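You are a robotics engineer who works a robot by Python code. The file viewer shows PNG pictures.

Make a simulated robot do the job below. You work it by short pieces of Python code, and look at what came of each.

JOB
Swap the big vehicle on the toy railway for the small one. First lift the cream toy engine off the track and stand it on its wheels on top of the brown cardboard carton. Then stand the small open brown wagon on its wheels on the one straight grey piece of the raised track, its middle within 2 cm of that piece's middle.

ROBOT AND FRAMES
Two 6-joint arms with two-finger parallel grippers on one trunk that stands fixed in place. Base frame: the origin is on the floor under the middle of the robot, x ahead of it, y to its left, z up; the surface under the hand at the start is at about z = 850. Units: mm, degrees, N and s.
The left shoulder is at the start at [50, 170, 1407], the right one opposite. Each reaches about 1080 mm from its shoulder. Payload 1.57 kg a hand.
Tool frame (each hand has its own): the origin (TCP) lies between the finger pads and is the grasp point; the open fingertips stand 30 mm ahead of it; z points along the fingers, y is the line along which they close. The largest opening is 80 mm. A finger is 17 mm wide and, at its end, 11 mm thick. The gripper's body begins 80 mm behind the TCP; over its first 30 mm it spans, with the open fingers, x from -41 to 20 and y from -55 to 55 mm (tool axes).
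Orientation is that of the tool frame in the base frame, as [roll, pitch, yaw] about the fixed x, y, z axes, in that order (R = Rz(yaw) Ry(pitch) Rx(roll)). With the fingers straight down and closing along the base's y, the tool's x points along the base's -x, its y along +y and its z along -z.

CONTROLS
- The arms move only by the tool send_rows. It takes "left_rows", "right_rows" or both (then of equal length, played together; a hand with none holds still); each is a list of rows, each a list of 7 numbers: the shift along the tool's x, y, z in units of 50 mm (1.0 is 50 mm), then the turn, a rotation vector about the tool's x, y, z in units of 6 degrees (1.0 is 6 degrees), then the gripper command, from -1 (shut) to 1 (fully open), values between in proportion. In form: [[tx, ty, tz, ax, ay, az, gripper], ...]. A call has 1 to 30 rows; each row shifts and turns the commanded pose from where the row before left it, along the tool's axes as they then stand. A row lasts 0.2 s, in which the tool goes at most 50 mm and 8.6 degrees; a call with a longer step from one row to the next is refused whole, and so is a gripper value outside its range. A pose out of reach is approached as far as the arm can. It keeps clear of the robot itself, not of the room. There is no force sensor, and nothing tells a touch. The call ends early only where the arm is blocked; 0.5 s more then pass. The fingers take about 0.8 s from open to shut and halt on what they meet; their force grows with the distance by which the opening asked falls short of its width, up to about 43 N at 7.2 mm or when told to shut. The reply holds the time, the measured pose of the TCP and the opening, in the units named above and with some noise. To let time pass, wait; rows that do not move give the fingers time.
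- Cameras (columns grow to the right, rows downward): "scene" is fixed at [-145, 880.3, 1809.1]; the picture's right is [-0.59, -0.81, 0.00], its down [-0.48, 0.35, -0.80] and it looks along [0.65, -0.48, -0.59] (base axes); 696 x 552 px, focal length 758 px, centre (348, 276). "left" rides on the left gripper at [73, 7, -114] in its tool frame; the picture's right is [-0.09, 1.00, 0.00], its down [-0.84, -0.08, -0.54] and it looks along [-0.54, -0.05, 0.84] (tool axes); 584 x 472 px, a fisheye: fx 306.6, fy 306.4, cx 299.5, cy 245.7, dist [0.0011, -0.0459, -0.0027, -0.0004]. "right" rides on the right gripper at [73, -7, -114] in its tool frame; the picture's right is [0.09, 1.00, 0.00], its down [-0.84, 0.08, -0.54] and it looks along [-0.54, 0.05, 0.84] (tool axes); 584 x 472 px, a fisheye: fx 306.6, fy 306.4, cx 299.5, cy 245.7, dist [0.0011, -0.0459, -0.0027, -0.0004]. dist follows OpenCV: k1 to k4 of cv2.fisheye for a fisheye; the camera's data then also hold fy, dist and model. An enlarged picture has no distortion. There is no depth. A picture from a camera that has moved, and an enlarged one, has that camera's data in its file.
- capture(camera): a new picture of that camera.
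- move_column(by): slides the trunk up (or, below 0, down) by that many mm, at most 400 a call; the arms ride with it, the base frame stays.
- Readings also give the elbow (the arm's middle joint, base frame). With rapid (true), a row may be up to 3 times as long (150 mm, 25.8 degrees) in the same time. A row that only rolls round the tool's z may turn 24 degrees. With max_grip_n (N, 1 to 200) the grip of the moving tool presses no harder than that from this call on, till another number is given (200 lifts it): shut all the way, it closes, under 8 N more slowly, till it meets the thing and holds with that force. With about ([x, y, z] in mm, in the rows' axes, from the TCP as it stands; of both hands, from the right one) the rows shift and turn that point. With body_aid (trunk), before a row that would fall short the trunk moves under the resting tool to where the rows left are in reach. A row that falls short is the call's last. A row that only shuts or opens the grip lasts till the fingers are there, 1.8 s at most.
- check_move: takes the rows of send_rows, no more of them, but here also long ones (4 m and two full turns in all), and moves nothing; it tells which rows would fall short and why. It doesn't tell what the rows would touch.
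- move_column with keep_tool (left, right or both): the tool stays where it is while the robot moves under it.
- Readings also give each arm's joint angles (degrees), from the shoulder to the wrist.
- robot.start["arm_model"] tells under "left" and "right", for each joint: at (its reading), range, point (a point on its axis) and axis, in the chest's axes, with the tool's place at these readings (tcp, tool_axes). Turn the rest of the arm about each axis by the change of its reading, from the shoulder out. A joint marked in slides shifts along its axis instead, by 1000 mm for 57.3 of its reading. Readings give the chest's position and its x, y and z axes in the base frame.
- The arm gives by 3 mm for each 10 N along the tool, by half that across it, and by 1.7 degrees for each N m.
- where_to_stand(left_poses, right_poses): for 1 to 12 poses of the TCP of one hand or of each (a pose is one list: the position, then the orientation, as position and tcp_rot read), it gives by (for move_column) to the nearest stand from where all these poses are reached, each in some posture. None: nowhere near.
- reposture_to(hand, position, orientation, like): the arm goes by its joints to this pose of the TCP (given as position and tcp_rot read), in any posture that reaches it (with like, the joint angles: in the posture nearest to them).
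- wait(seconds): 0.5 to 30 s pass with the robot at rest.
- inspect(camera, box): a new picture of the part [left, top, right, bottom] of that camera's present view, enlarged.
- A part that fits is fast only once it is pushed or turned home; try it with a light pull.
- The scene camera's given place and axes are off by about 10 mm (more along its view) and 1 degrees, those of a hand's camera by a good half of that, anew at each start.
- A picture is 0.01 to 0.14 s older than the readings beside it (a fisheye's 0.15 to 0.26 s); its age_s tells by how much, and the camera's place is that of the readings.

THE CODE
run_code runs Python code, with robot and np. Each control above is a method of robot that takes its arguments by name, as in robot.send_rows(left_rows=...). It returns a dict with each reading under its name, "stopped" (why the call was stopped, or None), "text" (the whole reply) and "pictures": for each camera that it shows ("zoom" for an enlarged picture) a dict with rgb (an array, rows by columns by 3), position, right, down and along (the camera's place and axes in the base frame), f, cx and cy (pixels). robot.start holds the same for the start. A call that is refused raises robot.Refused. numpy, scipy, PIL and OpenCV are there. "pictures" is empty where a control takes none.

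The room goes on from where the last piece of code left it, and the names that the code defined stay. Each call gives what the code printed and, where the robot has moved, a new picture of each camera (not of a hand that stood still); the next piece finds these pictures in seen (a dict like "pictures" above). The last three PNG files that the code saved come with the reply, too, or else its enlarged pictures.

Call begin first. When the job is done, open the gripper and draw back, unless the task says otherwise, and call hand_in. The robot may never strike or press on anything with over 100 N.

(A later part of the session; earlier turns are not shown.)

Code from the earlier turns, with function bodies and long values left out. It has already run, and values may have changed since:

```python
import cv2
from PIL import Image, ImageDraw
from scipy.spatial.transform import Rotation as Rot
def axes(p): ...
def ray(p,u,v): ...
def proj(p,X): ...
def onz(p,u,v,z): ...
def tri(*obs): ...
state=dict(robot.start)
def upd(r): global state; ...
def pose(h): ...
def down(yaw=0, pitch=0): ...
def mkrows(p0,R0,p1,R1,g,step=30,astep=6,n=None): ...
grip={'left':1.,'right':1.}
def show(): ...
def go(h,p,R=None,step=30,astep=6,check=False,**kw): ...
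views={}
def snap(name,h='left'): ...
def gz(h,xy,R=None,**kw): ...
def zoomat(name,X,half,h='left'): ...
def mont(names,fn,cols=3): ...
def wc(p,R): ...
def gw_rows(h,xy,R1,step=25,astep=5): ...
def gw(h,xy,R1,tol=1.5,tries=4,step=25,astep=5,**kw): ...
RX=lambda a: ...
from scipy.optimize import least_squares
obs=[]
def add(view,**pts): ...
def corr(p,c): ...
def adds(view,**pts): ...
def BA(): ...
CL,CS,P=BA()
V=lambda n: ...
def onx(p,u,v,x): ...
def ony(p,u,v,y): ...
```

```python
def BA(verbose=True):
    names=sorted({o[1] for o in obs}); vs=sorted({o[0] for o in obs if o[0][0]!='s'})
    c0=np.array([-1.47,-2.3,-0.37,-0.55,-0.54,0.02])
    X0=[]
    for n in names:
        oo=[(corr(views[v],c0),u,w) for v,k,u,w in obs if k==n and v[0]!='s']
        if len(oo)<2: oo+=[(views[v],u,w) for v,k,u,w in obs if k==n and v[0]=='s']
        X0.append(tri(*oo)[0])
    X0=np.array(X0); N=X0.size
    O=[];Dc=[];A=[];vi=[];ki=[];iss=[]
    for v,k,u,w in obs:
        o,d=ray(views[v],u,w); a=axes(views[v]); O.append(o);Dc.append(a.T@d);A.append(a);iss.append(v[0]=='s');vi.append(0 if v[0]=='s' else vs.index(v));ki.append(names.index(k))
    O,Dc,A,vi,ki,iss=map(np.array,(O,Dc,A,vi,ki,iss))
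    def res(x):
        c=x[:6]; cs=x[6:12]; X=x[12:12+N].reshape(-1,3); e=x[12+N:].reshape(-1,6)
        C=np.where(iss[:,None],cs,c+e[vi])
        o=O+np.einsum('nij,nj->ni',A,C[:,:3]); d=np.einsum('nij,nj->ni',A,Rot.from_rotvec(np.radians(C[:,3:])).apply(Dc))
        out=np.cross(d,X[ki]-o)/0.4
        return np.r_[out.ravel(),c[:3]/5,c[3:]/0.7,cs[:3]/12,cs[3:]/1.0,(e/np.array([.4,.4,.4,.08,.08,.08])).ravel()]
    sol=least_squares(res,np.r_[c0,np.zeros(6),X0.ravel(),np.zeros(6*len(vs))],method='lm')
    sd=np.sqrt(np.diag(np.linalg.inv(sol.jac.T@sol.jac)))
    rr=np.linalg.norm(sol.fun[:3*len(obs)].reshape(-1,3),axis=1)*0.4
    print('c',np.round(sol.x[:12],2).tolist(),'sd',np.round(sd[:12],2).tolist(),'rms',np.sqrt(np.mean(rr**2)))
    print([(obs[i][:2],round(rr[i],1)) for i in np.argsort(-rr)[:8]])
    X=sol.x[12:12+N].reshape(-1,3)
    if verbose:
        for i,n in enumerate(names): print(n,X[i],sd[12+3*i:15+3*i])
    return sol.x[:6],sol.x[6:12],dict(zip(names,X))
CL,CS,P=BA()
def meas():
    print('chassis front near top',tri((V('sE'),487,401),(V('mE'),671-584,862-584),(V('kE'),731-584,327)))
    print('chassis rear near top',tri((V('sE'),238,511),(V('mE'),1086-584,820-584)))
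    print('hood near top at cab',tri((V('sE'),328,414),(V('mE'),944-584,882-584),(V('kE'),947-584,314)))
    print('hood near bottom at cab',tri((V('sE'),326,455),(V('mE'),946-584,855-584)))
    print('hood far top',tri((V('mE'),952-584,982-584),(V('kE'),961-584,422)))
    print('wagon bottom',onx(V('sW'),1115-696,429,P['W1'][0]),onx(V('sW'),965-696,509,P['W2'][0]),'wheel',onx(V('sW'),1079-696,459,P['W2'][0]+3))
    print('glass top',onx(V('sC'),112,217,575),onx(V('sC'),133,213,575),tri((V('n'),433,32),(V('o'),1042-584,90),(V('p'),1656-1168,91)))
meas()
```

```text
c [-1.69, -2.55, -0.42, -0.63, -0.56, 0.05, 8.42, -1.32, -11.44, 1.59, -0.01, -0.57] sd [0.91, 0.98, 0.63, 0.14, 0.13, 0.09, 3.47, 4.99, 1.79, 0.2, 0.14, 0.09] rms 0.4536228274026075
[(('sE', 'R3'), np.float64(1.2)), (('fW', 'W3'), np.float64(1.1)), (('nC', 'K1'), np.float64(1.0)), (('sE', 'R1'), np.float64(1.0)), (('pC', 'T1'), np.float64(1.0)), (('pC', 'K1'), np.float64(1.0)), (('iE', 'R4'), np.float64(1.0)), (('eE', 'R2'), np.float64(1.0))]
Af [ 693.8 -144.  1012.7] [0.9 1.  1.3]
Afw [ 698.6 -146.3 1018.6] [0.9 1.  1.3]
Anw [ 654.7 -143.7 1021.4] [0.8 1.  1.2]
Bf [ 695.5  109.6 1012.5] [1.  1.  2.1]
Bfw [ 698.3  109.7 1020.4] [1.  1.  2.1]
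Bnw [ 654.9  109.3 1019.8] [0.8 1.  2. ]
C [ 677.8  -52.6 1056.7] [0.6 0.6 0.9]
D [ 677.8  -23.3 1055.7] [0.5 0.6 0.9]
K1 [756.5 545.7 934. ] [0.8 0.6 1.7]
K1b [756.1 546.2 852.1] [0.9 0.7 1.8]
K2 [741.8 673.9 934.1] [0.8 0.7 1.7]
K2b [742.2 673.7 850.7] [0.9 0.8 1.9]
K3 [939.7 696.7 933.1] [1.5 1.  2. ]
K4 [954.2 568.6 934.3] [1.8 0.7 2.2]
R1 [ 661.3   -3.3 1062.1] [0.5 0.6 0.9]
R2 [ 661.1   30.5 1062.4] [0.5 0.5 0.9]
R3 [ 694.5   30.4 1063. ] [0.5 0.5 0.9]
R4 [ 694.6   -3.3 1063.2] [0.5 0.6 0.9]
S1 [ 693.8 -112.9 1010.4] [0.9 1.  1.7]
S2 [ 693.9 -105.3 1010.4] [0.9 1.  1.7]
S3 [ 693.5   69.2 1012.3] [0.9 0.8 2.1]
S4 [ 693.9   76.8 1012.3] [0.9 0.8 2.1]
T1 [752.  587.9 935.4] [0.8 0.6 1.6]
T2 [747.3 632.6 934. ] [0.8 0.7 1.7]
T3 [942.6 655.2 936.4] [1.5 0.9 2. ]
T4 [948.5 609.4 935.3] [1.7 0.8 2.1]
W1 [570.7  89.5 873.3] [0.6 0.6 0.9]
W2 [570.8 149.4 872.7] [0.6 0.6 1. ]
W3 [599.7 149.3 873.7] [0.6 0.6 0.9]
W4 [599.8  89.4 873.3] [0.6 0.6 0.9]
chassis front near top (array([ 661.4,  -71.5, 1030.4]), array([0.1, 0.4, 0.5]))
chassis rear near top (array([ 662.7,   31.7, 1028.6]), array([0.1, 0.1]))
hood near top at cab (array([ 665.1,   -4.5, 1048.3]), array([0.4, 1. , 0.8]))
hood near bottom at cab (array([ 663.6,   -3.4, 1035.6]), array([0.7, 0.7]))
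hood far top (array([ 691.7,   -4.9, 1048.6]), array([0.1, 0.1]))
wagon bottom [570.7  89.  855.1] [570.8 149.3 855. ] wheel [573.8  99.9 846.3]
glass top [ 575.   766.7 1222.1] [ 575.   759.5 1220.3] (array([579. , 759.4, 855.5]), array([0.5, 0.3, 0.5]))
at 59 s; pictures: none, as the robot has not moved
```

```python
def tip(h='left'):
    p,R=pose(h); return p+R.apply([0,0,30])
def gtip(xy,R,**kw):
    d=R.apply([0,0,30]); return gw('left',[xy[0]-d[0],xy[1]-d[1]],R,**kw)
def setgrip(g,h='left',n=1,**kw):
    grip[h]=g; return upd(robot.send_rows(**{h+'_rows':[[0,0,0,0,0,0,g]]*n},**kw))
def col(by):
    r=upd(robot.move_column(by=float(by)))
    if r['stopped']: print('STOPPED',r['stopped'])
    return upd(robot.wait(seconds=0.5))
# can the carton's middle be reached with this tilt?
Rc=down(6.6,15); d=Rc.apply([0,0,30])
print(robot.check_move(left_rows=gw_rows('left',[845-d[0],621-d[1]],Rc))['text'])
gw('left',[700,250],down(60),tol=8)
Re=down(90,15)
gtip([678,-15.5],Re,tol=1.0)
setgrip(0.3)
print(tip()); show()
```

```text
every row is in reach
[ 677.6  -15.6 1163.5]
left [677.8, -23.3, 1192.5] [179.7, 14.9, -90.0] 52.1 [-21.7, 0.0, 7.9, 7.9, -13.9, -95.6, 110.9]
right [398.4, -419.1, 1184.8] [179.8, 0.0, 145.3] 80.0 [35.6, 0.0, 0.1, 1.5, 0.1, -90.0, -1.0]
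chest [2.5, -1.4, 1407.1] t 69.5 stopped None
at 70 s; pictures: scene, left
```

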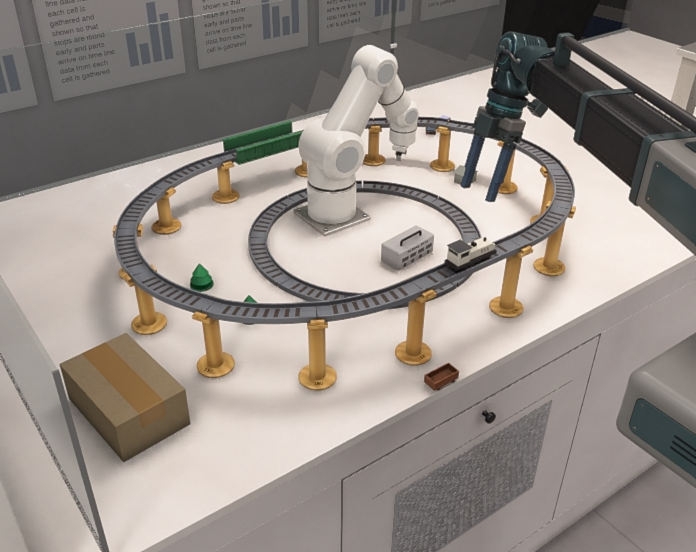

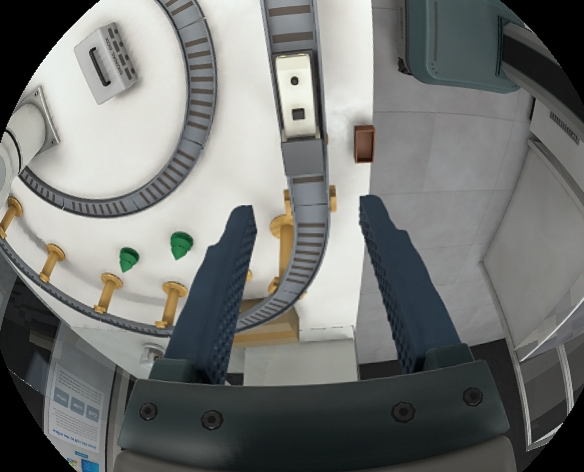

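```python
col(1075-tip()[2]); print(tip()); show()
def overlay(name,pts,fn=None):
    p=V(name); im=Image.fromarray(p['rgb']).copy(); d=ImageDraw.Draw(im)
    for X in pts:
        u,v=proj(p,X); d.ellipse([u-2,v-2,u+2,v+2],outline=(255,0,0))
    views[name+'_o']={'rgb':np.array(im)}
def fpts():
    p,R=pose('left'); w=state['left_gripper_width']/2
    return [p+R.apply([x,y,30]) for x in(-8.5,8.5) for y in(-w,w)]
zoomat('q1',tip()+[0,0,-15],90); zoomat('s1',tip()+[0,0,-25],45,'scene')
for n in('q1','s1'): overlay(n,fpts()+[P[k] for k in('R1','R2','R3','R4','C','D')])
mont(['q1_o','s1_o'],'m1.png',2)
```

```text
[ 677.   -14.3 1075.2]
left [677.2, -22.0, 1104.2] [179.7, 14.9, -90.0] 52.1 [-21.6, 0.0, 7.9, 7.9, -13.8, -95.6, 110.9]
right [397.7, -418.7, 1096.3] [179.8, 0.0, 145.3] 80.0 [35.6, 0.0, 0.1, 1.5, 0.1, -90.0, -1.0]
chest [0.9, -0.9, 1317.1] t 71.6 stopped None
m1.png 696 584
at 72 s; pictures: scene, right, left, q1.png, s1.png, m1.png
```

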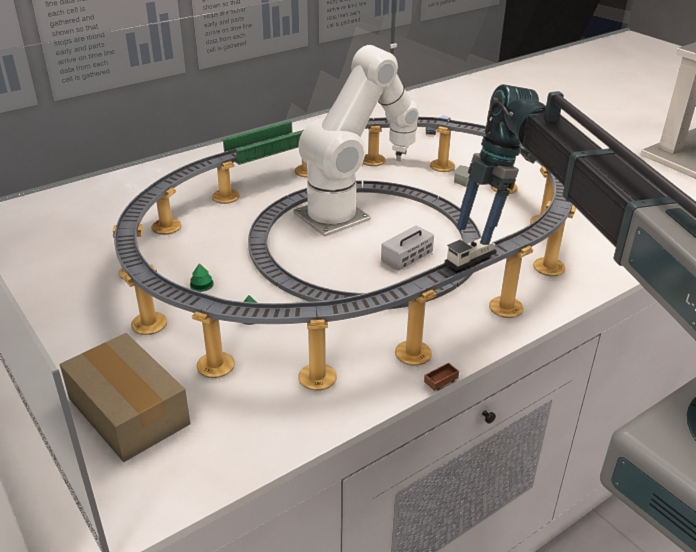

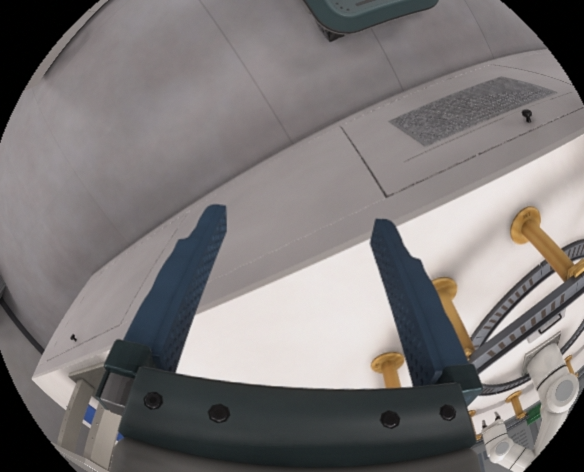

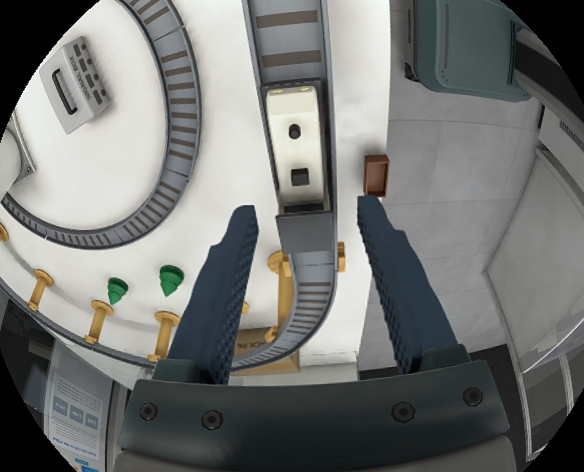

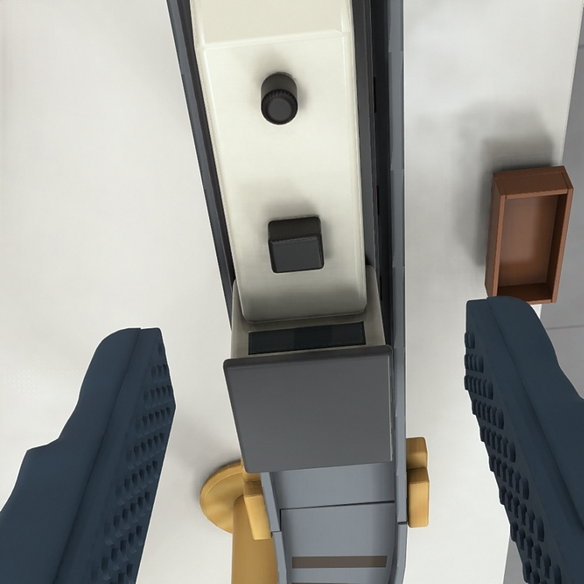

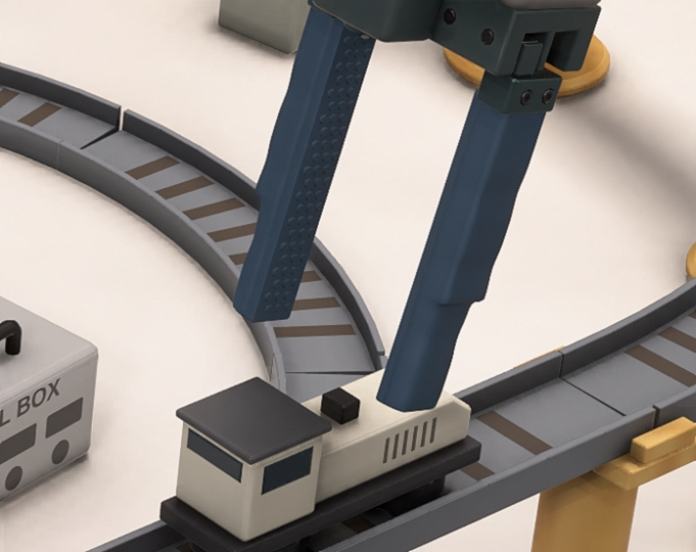

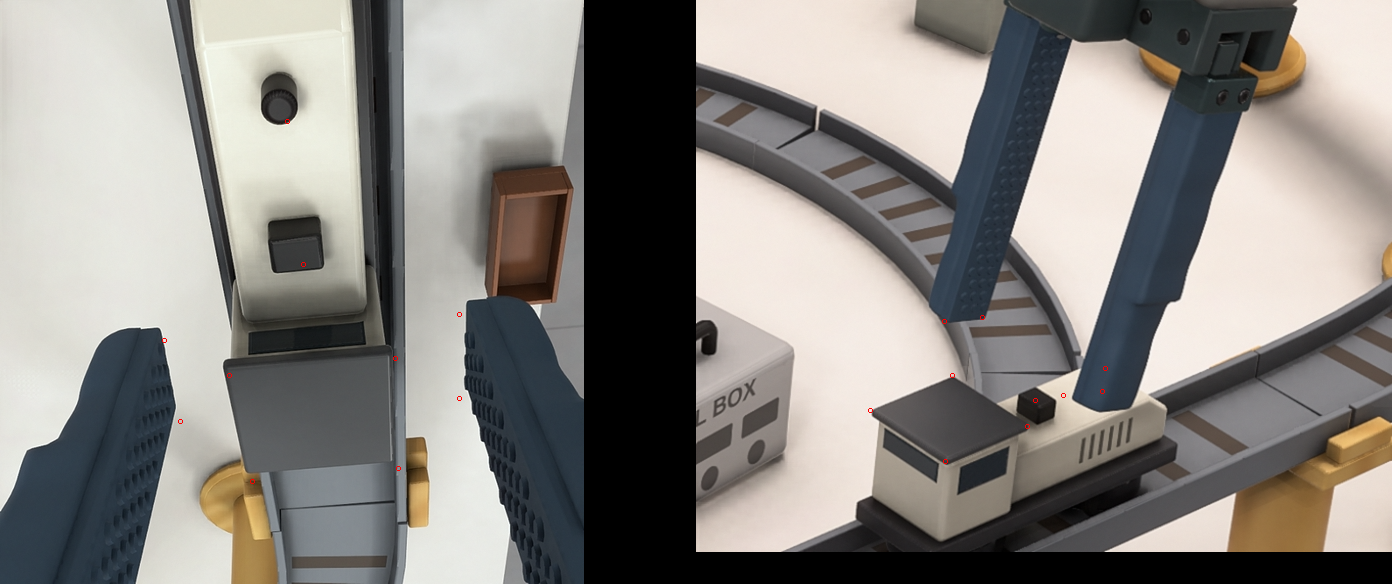

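```python
gtip([678.7,-16],Re,tol=0.8); print(tip())
col(1050-tip()[2]); print(tip())
col(1036-tip()[2]); print(tip()); show()
zoomat('q2',tip()+[0,0,5],90); zoomat('s2',tip()+[0,0,5],45,'scene')
```

```text
[ 678.2  -16.5 1076.1]
[ 678.3  -15.6 1050.3]
[ 677.2  -14.5 1034.4]
left [677.4, -22.3, 1063.4] [179.6, 15.1, -90.0] 52.1 [-21.7, 0.0, 7.9, 7.9, -13.9, -95.8, 110.9]
right [397.7, -419.0, 1056.6] [179.8, 0.0, 145.3] 80.0 [35.6, 0.0, 0.1, 1.4, 0.1, -90.0, -1.0]
chest [1.4, -1.8, 1277.4] t 77.5 stopped None
at 78 s; pictures: scene, right, left, q2.png, s2.png
```

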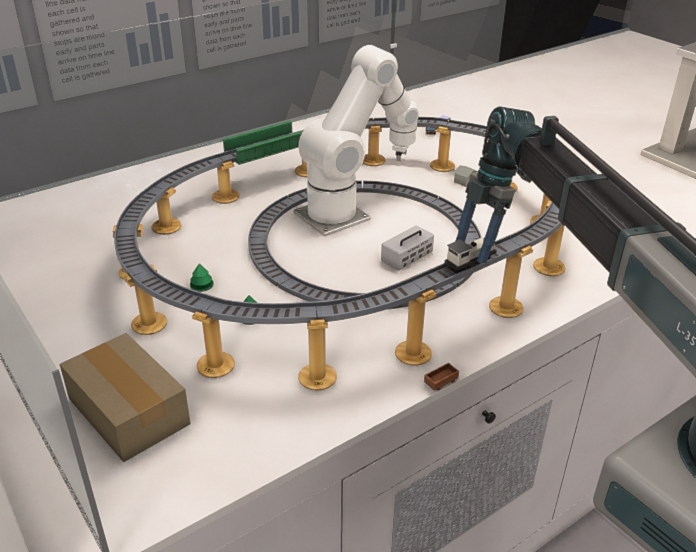

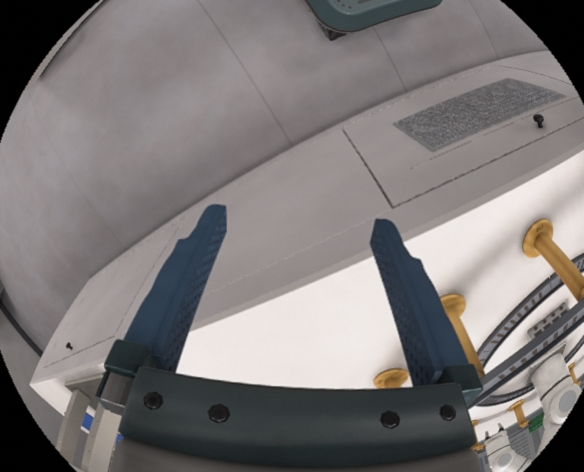

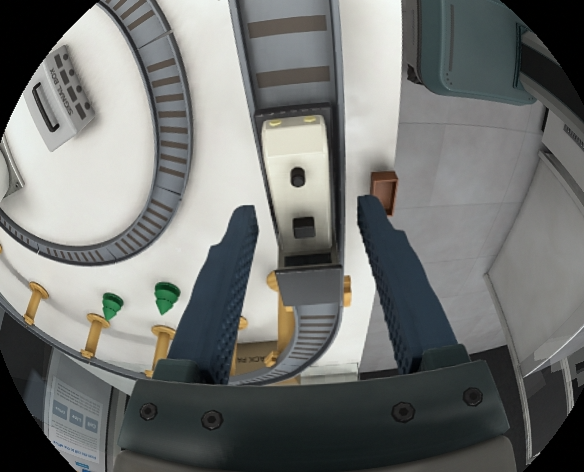

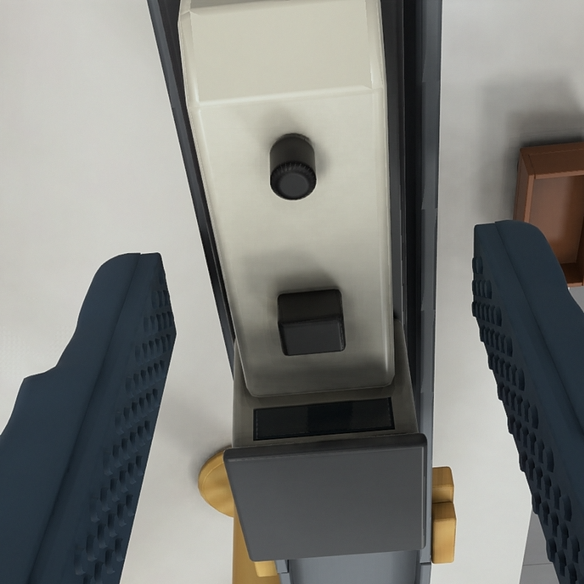

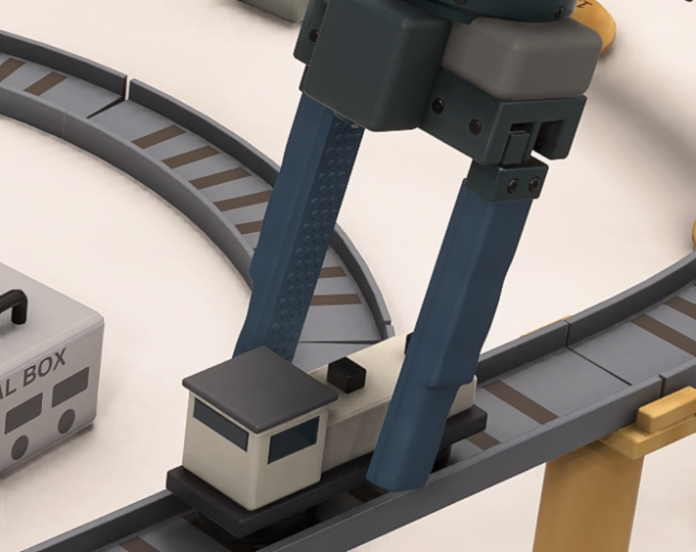

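```python
def nudge(d,h='left',n=1):
    p,R=pose(h); t=R.inv().apply(np.array(d,float))/50/n
    r=upd(robot.send_rows(**{h+'_rows':[[*map(float,t),0,0,0,grip[h]]]*n}))
    if r['stopped']: print('STOPPED',r['stopped'])
    return upd(robot.wait(seconds=0.5))
def avgtip(n=5):
    T=[]
    for i in range(n): upd(robot.wait(seconds=0.5)); T.append(tip())
    return np.mean(T,0)
nudge([2.1,-0.7,0]); print(avgtip())
setgrip(-0.1,max_grip_n=18); upd(robot.wait(seconds=0.5))
zoomat('q3',tip()+[0,0,5],90)
print(state['left_gripper_width'])
```

```text
[ 680.8  -16.9 1035.5]
36.3
at 83 s; pictures: scene, left, q3.png
```

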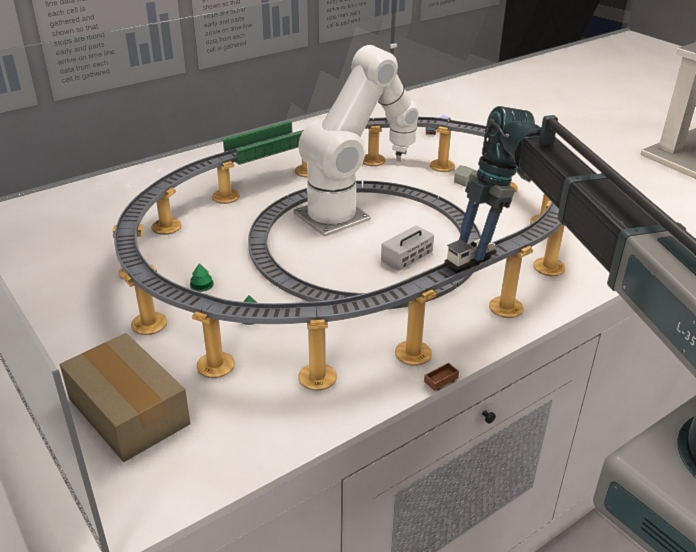

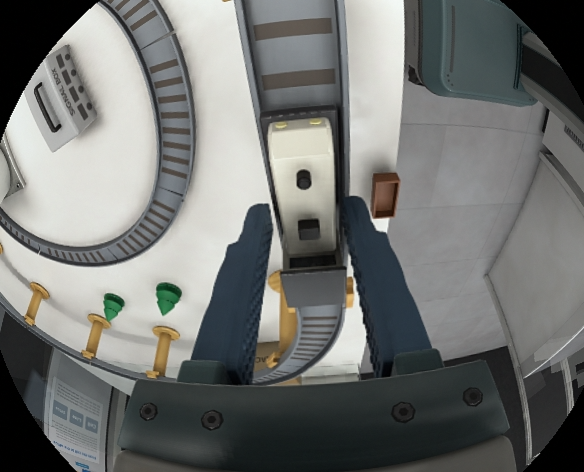

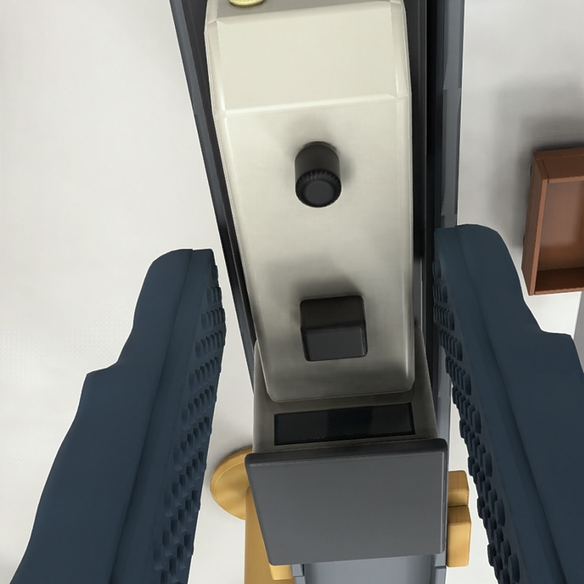

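```python
setgrip(-1,max_grip_n=18); upd(robot.wait(seconds=1.0)); print(state['left_gripper_width'])
T_pick=avgtip(); R_pick=pose('left')[1]; print(T_pick,state['left_tcp_rot'])
zoomat('q4',tip()+[0,0,5],110)
col(15); print(tip(),state['left_gripper_width'])
zoomat('q5',tip()+[0,0,5],110); zoomat('s5',tip()+[0,0,-5],45,'scene')
```

```text
25.3
[ 681.   -16.9 1035.5] [179.9, 15.0, -90.1]
[ 679.7  -15.8 1047.7] 25.3
at 89 s; pictures: scene, right, left, q4.png, q5.png, s5.png
```

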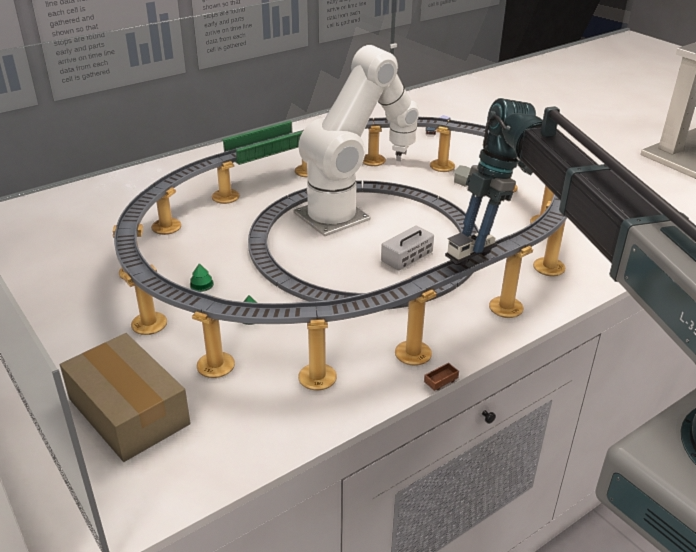

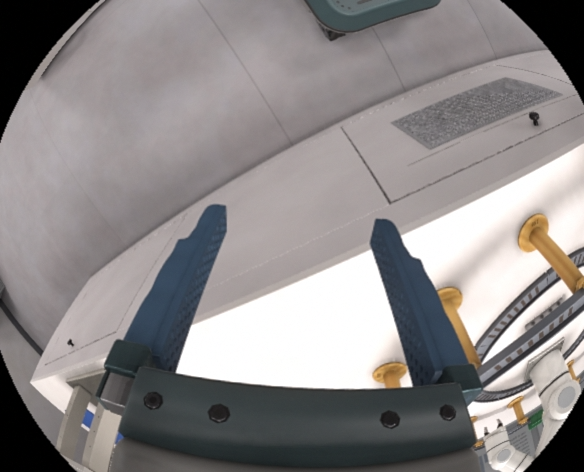

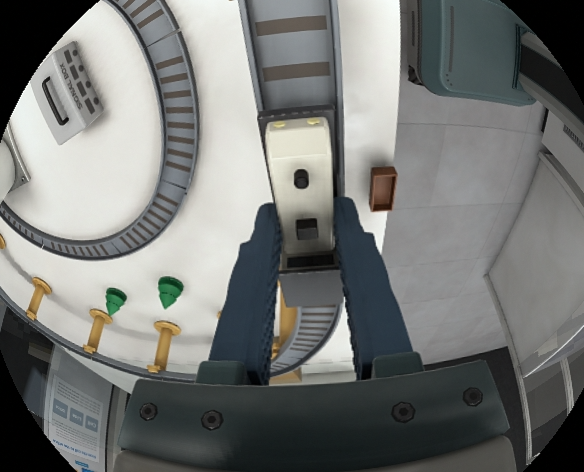

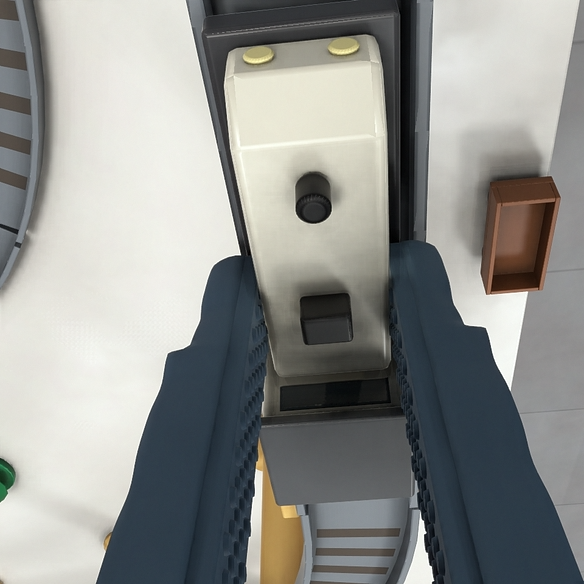

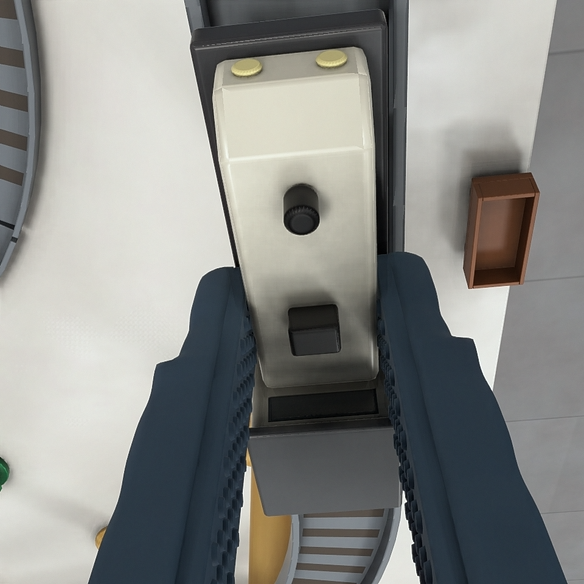

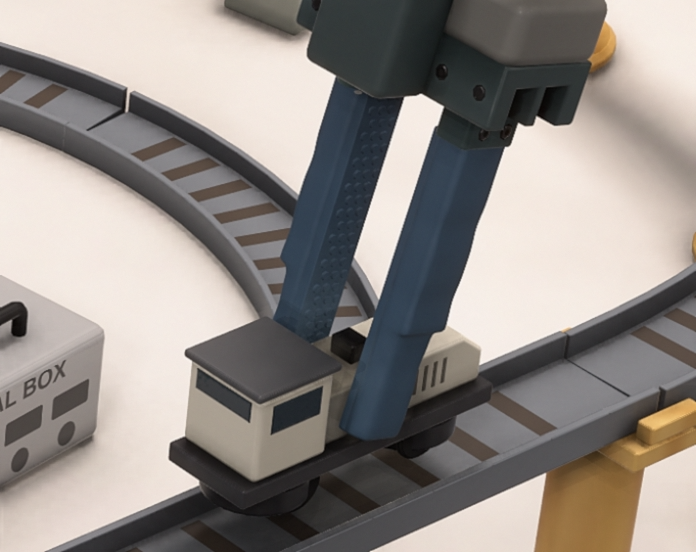

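```python
col(60); print(tip())
gtip([720,300],down(50,15),tol=10,step=18,astep=3); print(tip())
gtip([800,560],down(15,15),tol=10,step=18,astep=3); print(tip())
gtip([846,621],Rc,tol=2,step=12,astep=2); print(tip()); show()
zoomat('q6',tip()+[0,0,5],110); zoomat('s6',[848,621,1000],130,'scene')
```

```text
[ 680.9  -17.8 1108.5]
[ 720.3  302.1 1109.8]
[ 801.1  560.5 1110.5]
[ 845.3  621.4 1110. ]
left [837.7, 620.5, 1139.0] [180.0, 14.8, -173.3] 25.3 [31.2, 0.0, 13.0, 13.0, 6.3, -76.4, -25.2]
right [398.4, -418.1, 1132.7] [179.9, 0.0, 145.3] 80.0 [35.6, 0.0, 0.1, 1.4, 0.1, -90.0, -1.1]
chest [1.6, 0.1, 1352.0] t 102.2 stopped None
at 102 s; pictures: scene, right, left, q6.png, s6.png
```

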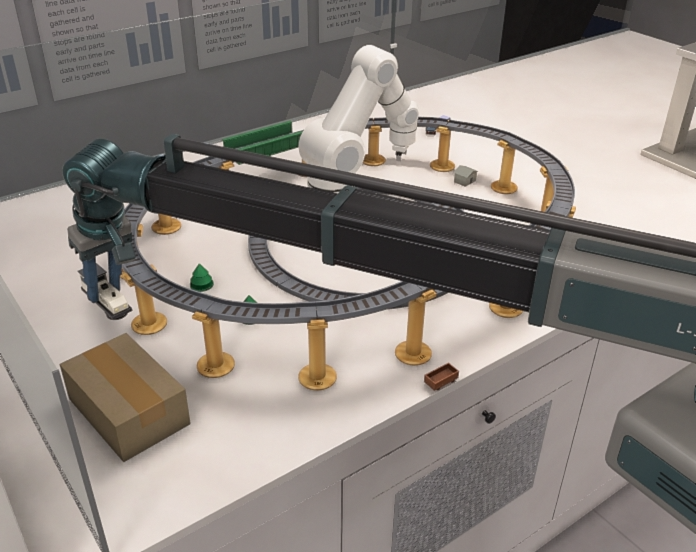

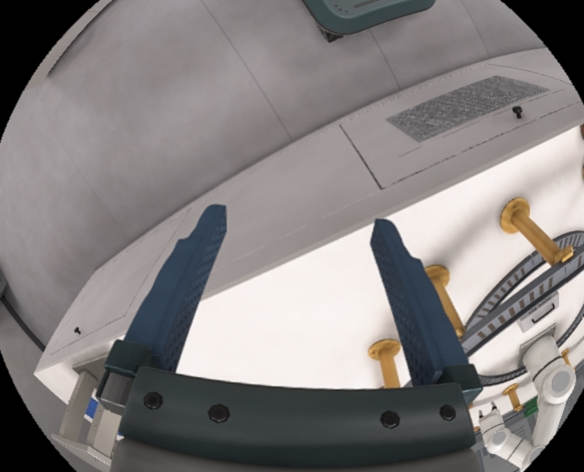

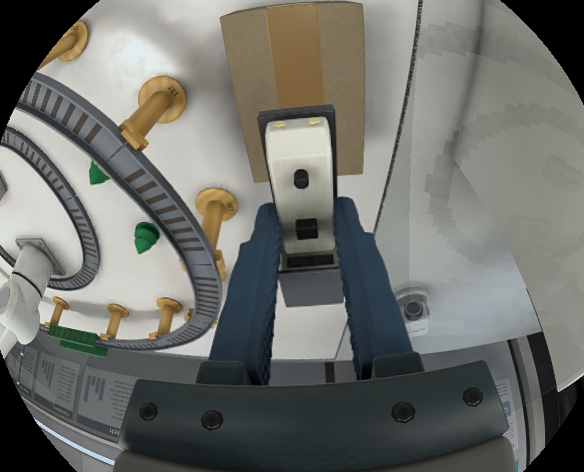

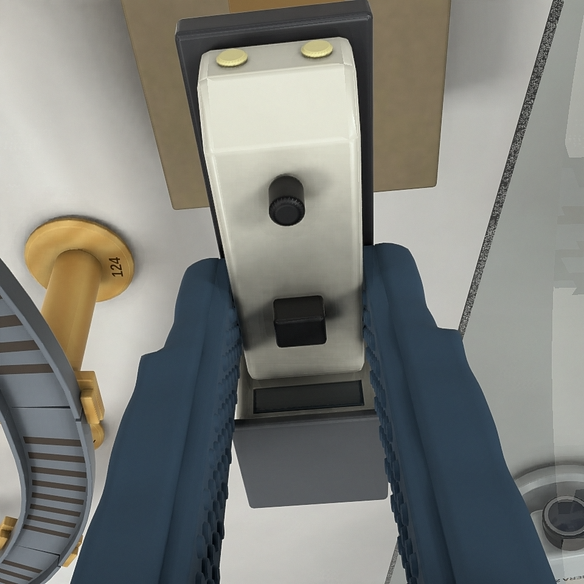

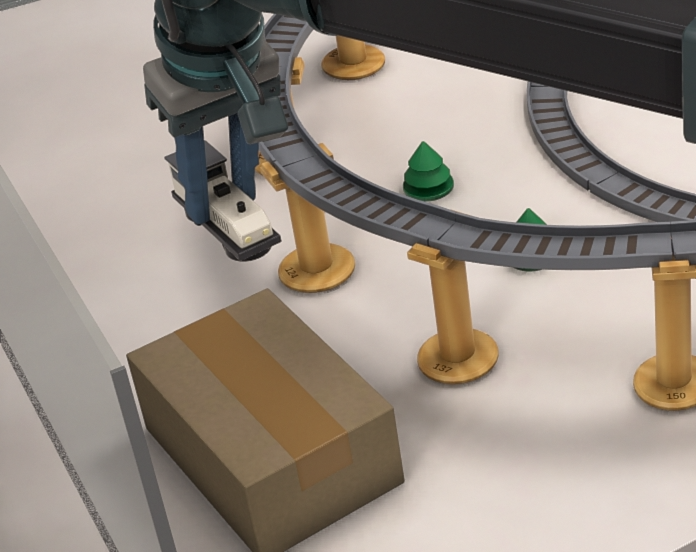

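```python
col(-80); print(tip())
col(971-tip()[2]); T=avgtip(); print(T); show()
snap('r0')
zoomat('q7',tip()+[-30,0,-20],130); zoomat('s7',[848,621,960],55,'scene')
overlay('s7',fpts()+[P[k] for k in('K1','K2','K3','K4','T1','T2','T3','T4')]); overlay('r0',[P[k] for k in('K1','K2','K3','K4','T1','T2','T3','T4')])
mont(['s7_o','r0_o'],'m1.png',2)
```

```text
[ 846.4  619.7 1029.8]
[845.3 619.9 970.6]
left [837.7, 619.3, 999.6] [-179.5, 14.7, -173.3] 25.3 [31.3, 0.0, 13.0, 13.0, 6.6, -76.7, -25.3]
right [399.0, -418.4, 994.0] [179.9, 0.0, 145.3] 80.0 [35.7, 0.0, 0.1, 1.4, 0.1, -90.0, -1.1]
chest [1.9, 0.4, 1212.6] t 108.5 stopped None
m1.png 696 552
at 109 s; pictures: scene, right, left, q7.png, s7.png, m1.png
```

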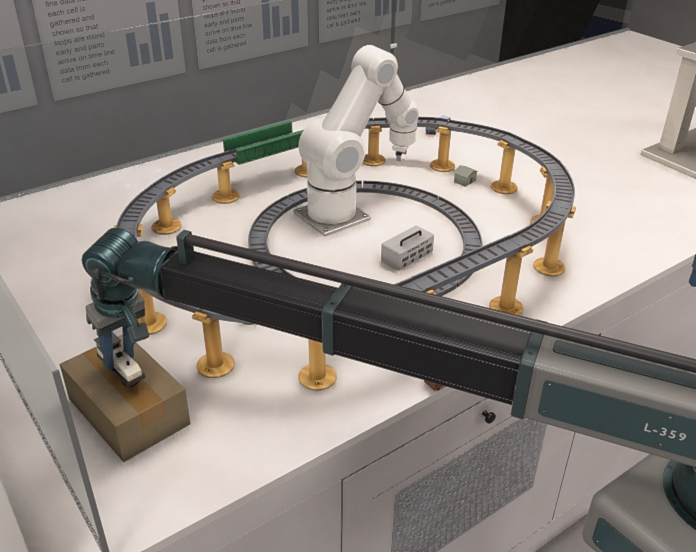

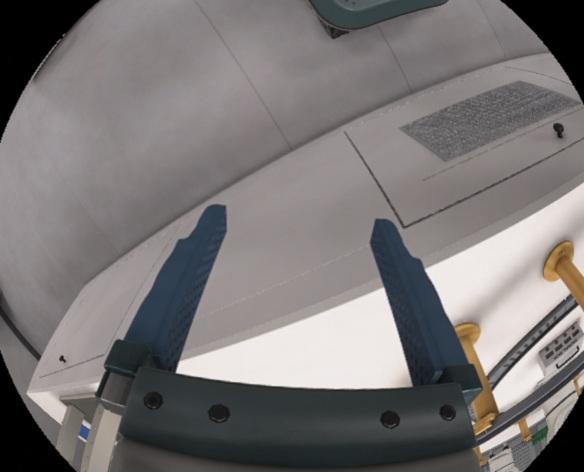

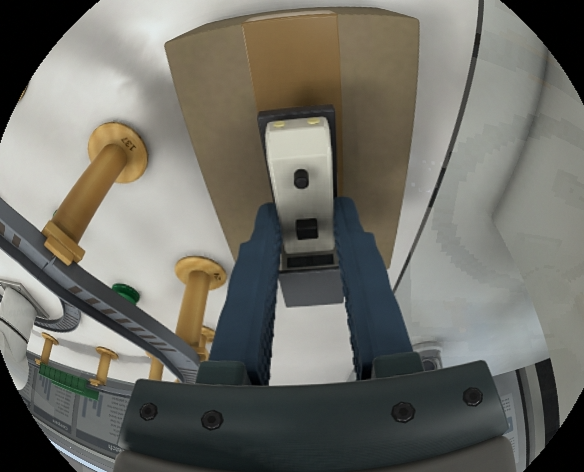

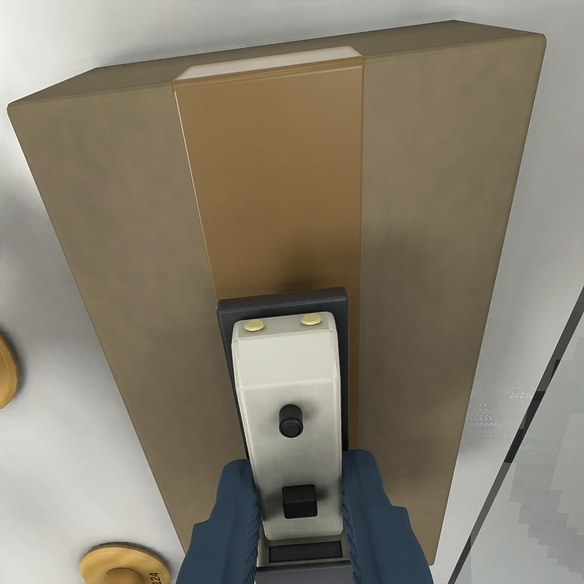

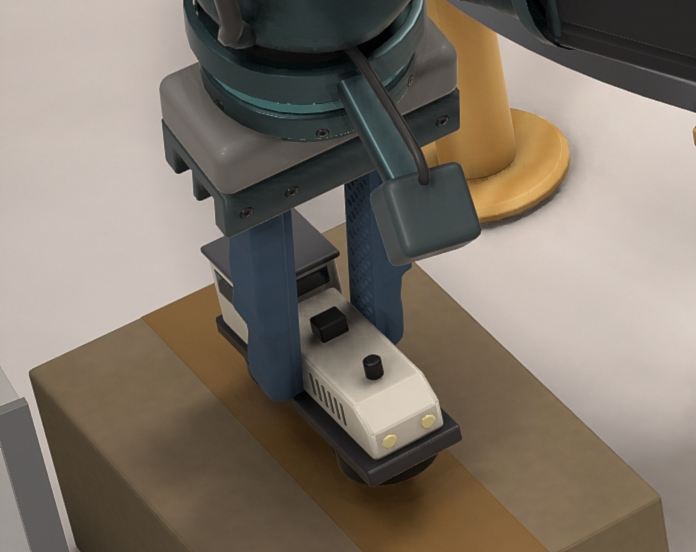

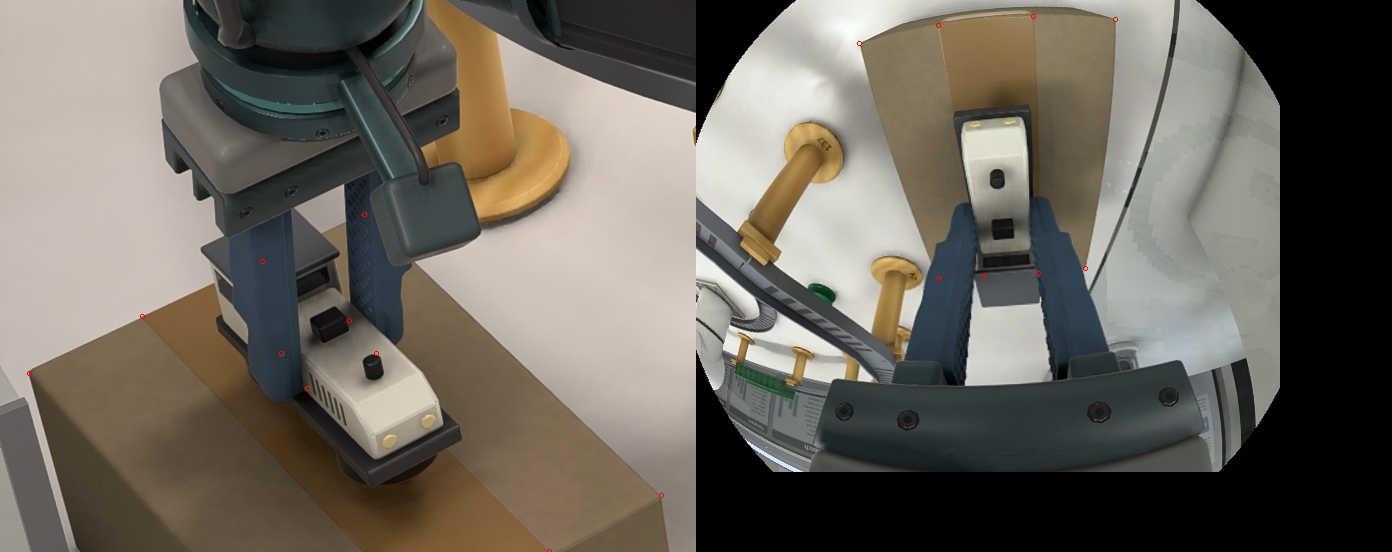

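```python
def avgs(n=4):
    T=[];C=[];J=[]
    for i in range(n): upd(robot.wait(seconds=0.5)); T.append(tip());C.append(state['chest position'][2]);J.append(state['left_joint angles'])
    return np.mean(T,0),np.mean(C),np.mean(J,0)
def fixzoom(name,h,box):
    z=dict(robot.inspect(camera=h,box=box)['pictures']['zoom']); views[name]=z; return z
names=[]
for k,dz in enumerate([-7,-3,-2]):
    col(dz); T,C,J=avgs(); print(np.round(T,2).tolist(),round(C,2),round(C-T[2],2),J,state['left_gripper_width'])
    fixzoom(f'sd{k}','scene',[95,345,165,400]); fixzoom(f'ld{k}','left',[225,70,375,220])
mont(['sd0','sd1','sd2','ld0','ld1','ld2'],'m1.png',3)
```

```text
[845.43, 620.0, 963.1] 1207.0 243.9 [ 31.3   0.   13.   13.    6.6 -76.7 -25.3] 25.3
[845.23, 619.6, 960.2] 1202.7 242.5 [ 31.3   0.   13.   13.    6.6 -76.7 -25.3] 25.3
[845.33, 620.39, 959.27] 1201.0 241.73 [ 31.3   0.   13.   13.    6.6 -76.7 -25.3] 25.3
m1.png 696 584
at 119 s; pictures: scene, right, left
```

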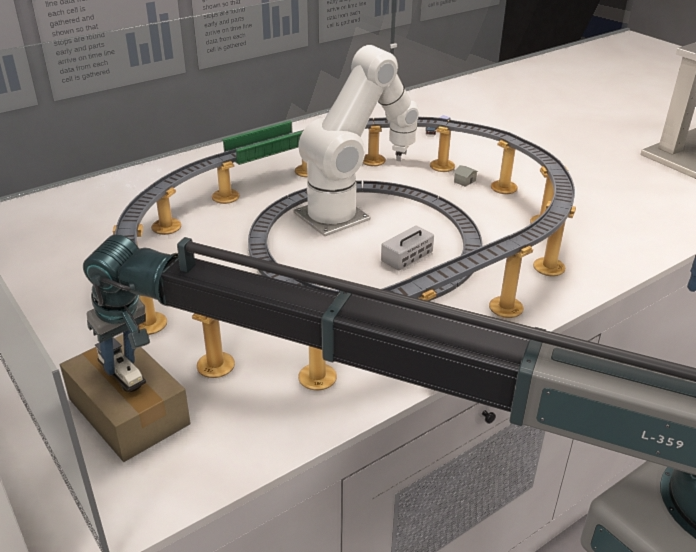

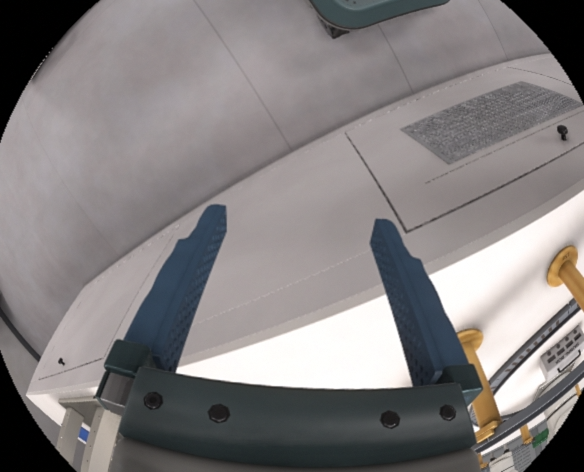

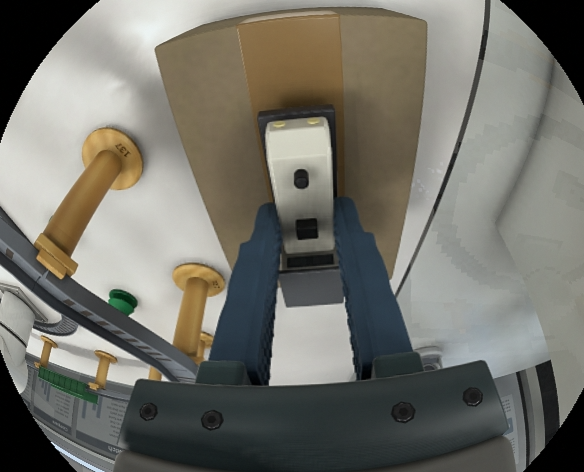

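```python
def shift(a,b,roi):
    x0,y0,x1,y1=roi
    A=cv2.cvtColor(views[a]['rgb'],cv2.COLOR_RGB2GRAY).astype(np.float32); B=cv2.cvtColor(views[b]['rgb'],cv2.COLOR_RGB2GRAY).astype(np.float32)
    A=cv2.GaussianBlur(A,(0,0),1.2);B=cv2.GaussianBlur(B,(0,0),1.2)
    m=cv2.matchTemplate(B,A[y0:y1,x0:x1],cv2.TM_CCOEFF_NORMED); _,mx,_,(u,v)=cv2.minMaxLoc(m)
    def sub(a,b,c): return 0.5*(a-c)/(a-2*b+c)
    try: du=sub(*m[v,u-1:u+2]); dv=sub(*m[v-1:v+2,u])
    except Exception: du=dv=0
    return round(float(u+du-x0),2),round(float(v+dv-y0),2),round(mx,3)
col(-1.5); T,C,J=avgs(); print(np.round(T,2).tolist(),round(C,2),J)
fixzoom('sd3','scene',[95,345,165,400]); fixzoom('ld3','left',[225,70,375,220])
mont(['sd0','sd1','sd2','sd3'],'m2.png',2)
for k in range(3): print(k,shift(f'sd{k}',f'sd{k+1}',(320,300,440,400)),shift(f'ld{k}',f'ld{k+1}',(170,170,400,330)))
print(views['sd3']['f'])
```

```text
[846.43, 620.46, 957.12] 1200.5 [ 31.3   0.   13.   13.    6.6 -76.5 -25.3]
m2.png 696 552
0 (3.14, 15.27, 0.999) (-0.01, 0.05, 1.0)
1 (-2.77, 6.33, 0.999) (-0.02, 0.03, 1.0)
2 (3.35, 6.09, 0.999) (-0.0, 0.0, 1.0)
7539.7
at 122 s; pictures: scene, m2.png
```

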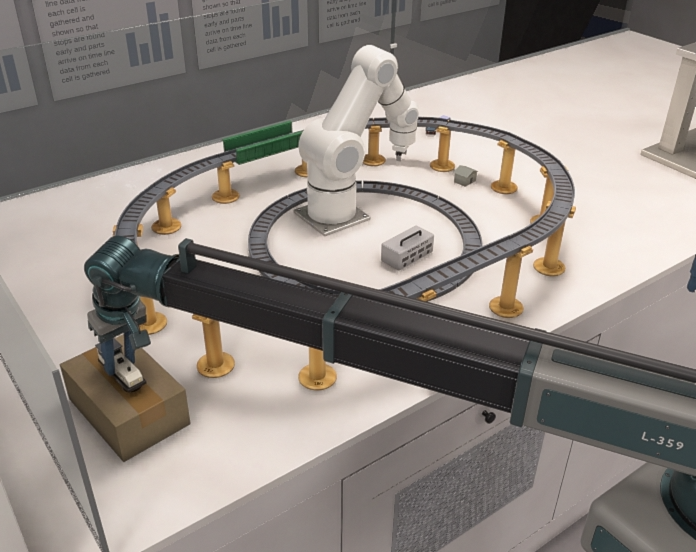

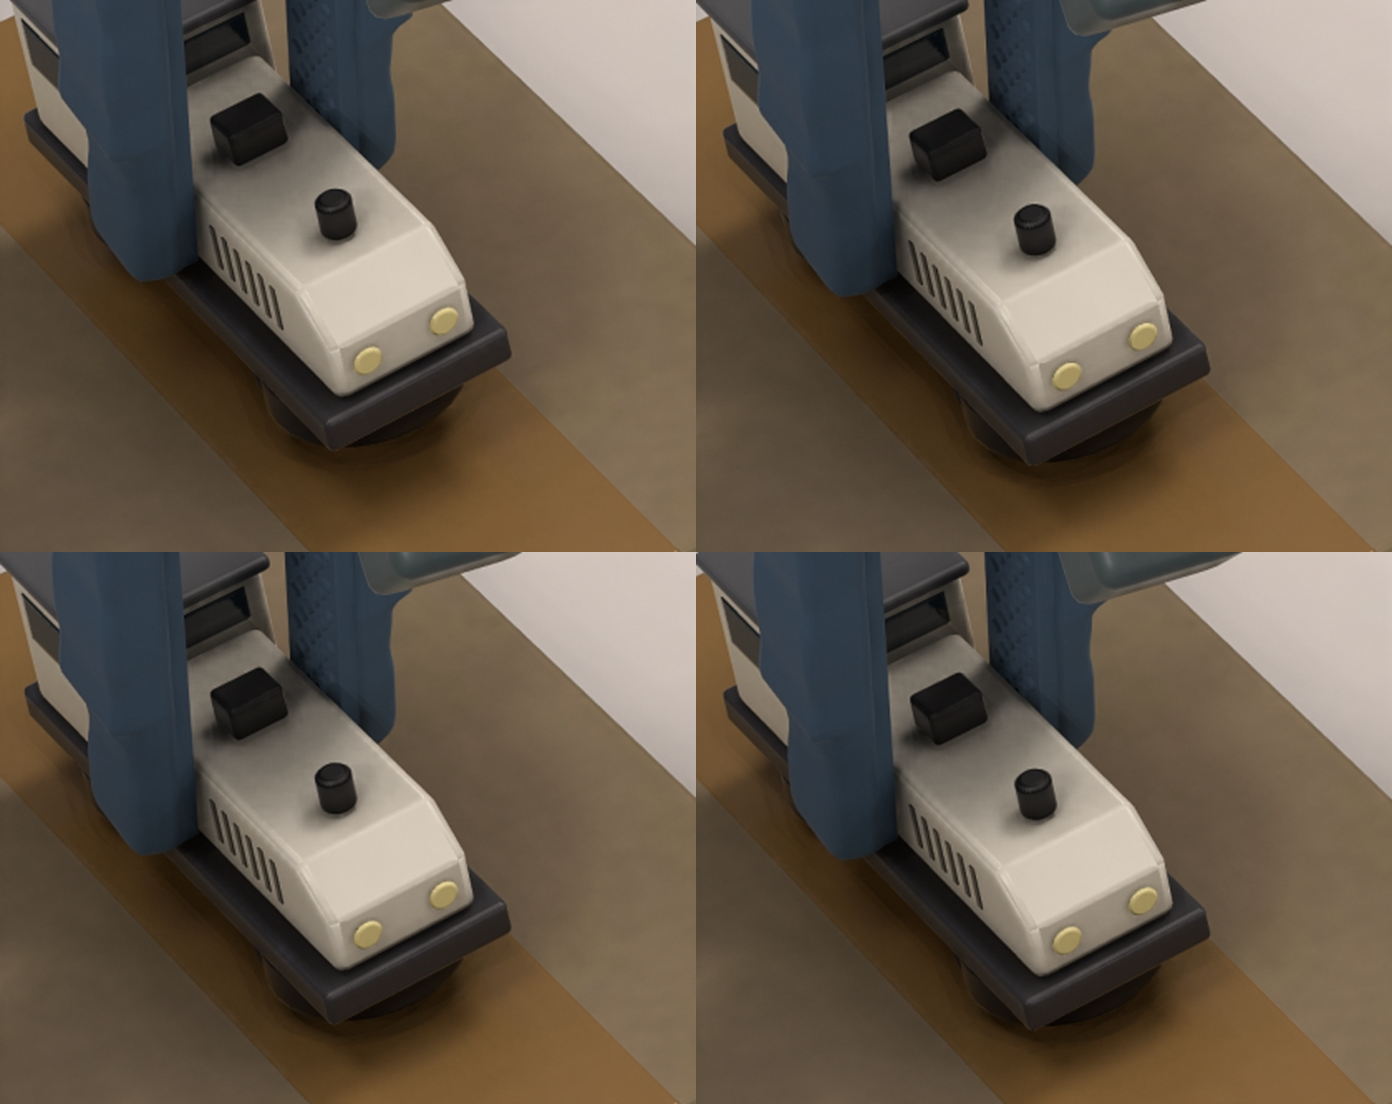

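```python
col(-1.5); T,C,J=avgs(); print(np.round(T,2).tolist(),round(C,2),J,state['left_tcp_rot'],state['right_position'])
fixzoom('sd4','scene',[95,345,165,400]); fixzoom('ld4','left',[225,70,375,220])
k=3;print(k,shift(f'sd{k}',f'sd{k+1}',(320,300,440,400)),shift(f'ld{k}',f'ld{k+1}',(170,170,400,330)))
```

```text
[844.62, 619.87, 956.02] 1198.7 [ 31.3   0.   13.   13.    6.5 -76.4 -25.3] [-179.9, 15.0, -173.2] [398.1, -418.9, 978.7]
3 (4.03, 5.1, 1.0) (0.01, -0.04, 1.0)
at 125 s; pictures: scene, 297_zoom.png, 298_zoom.png
```

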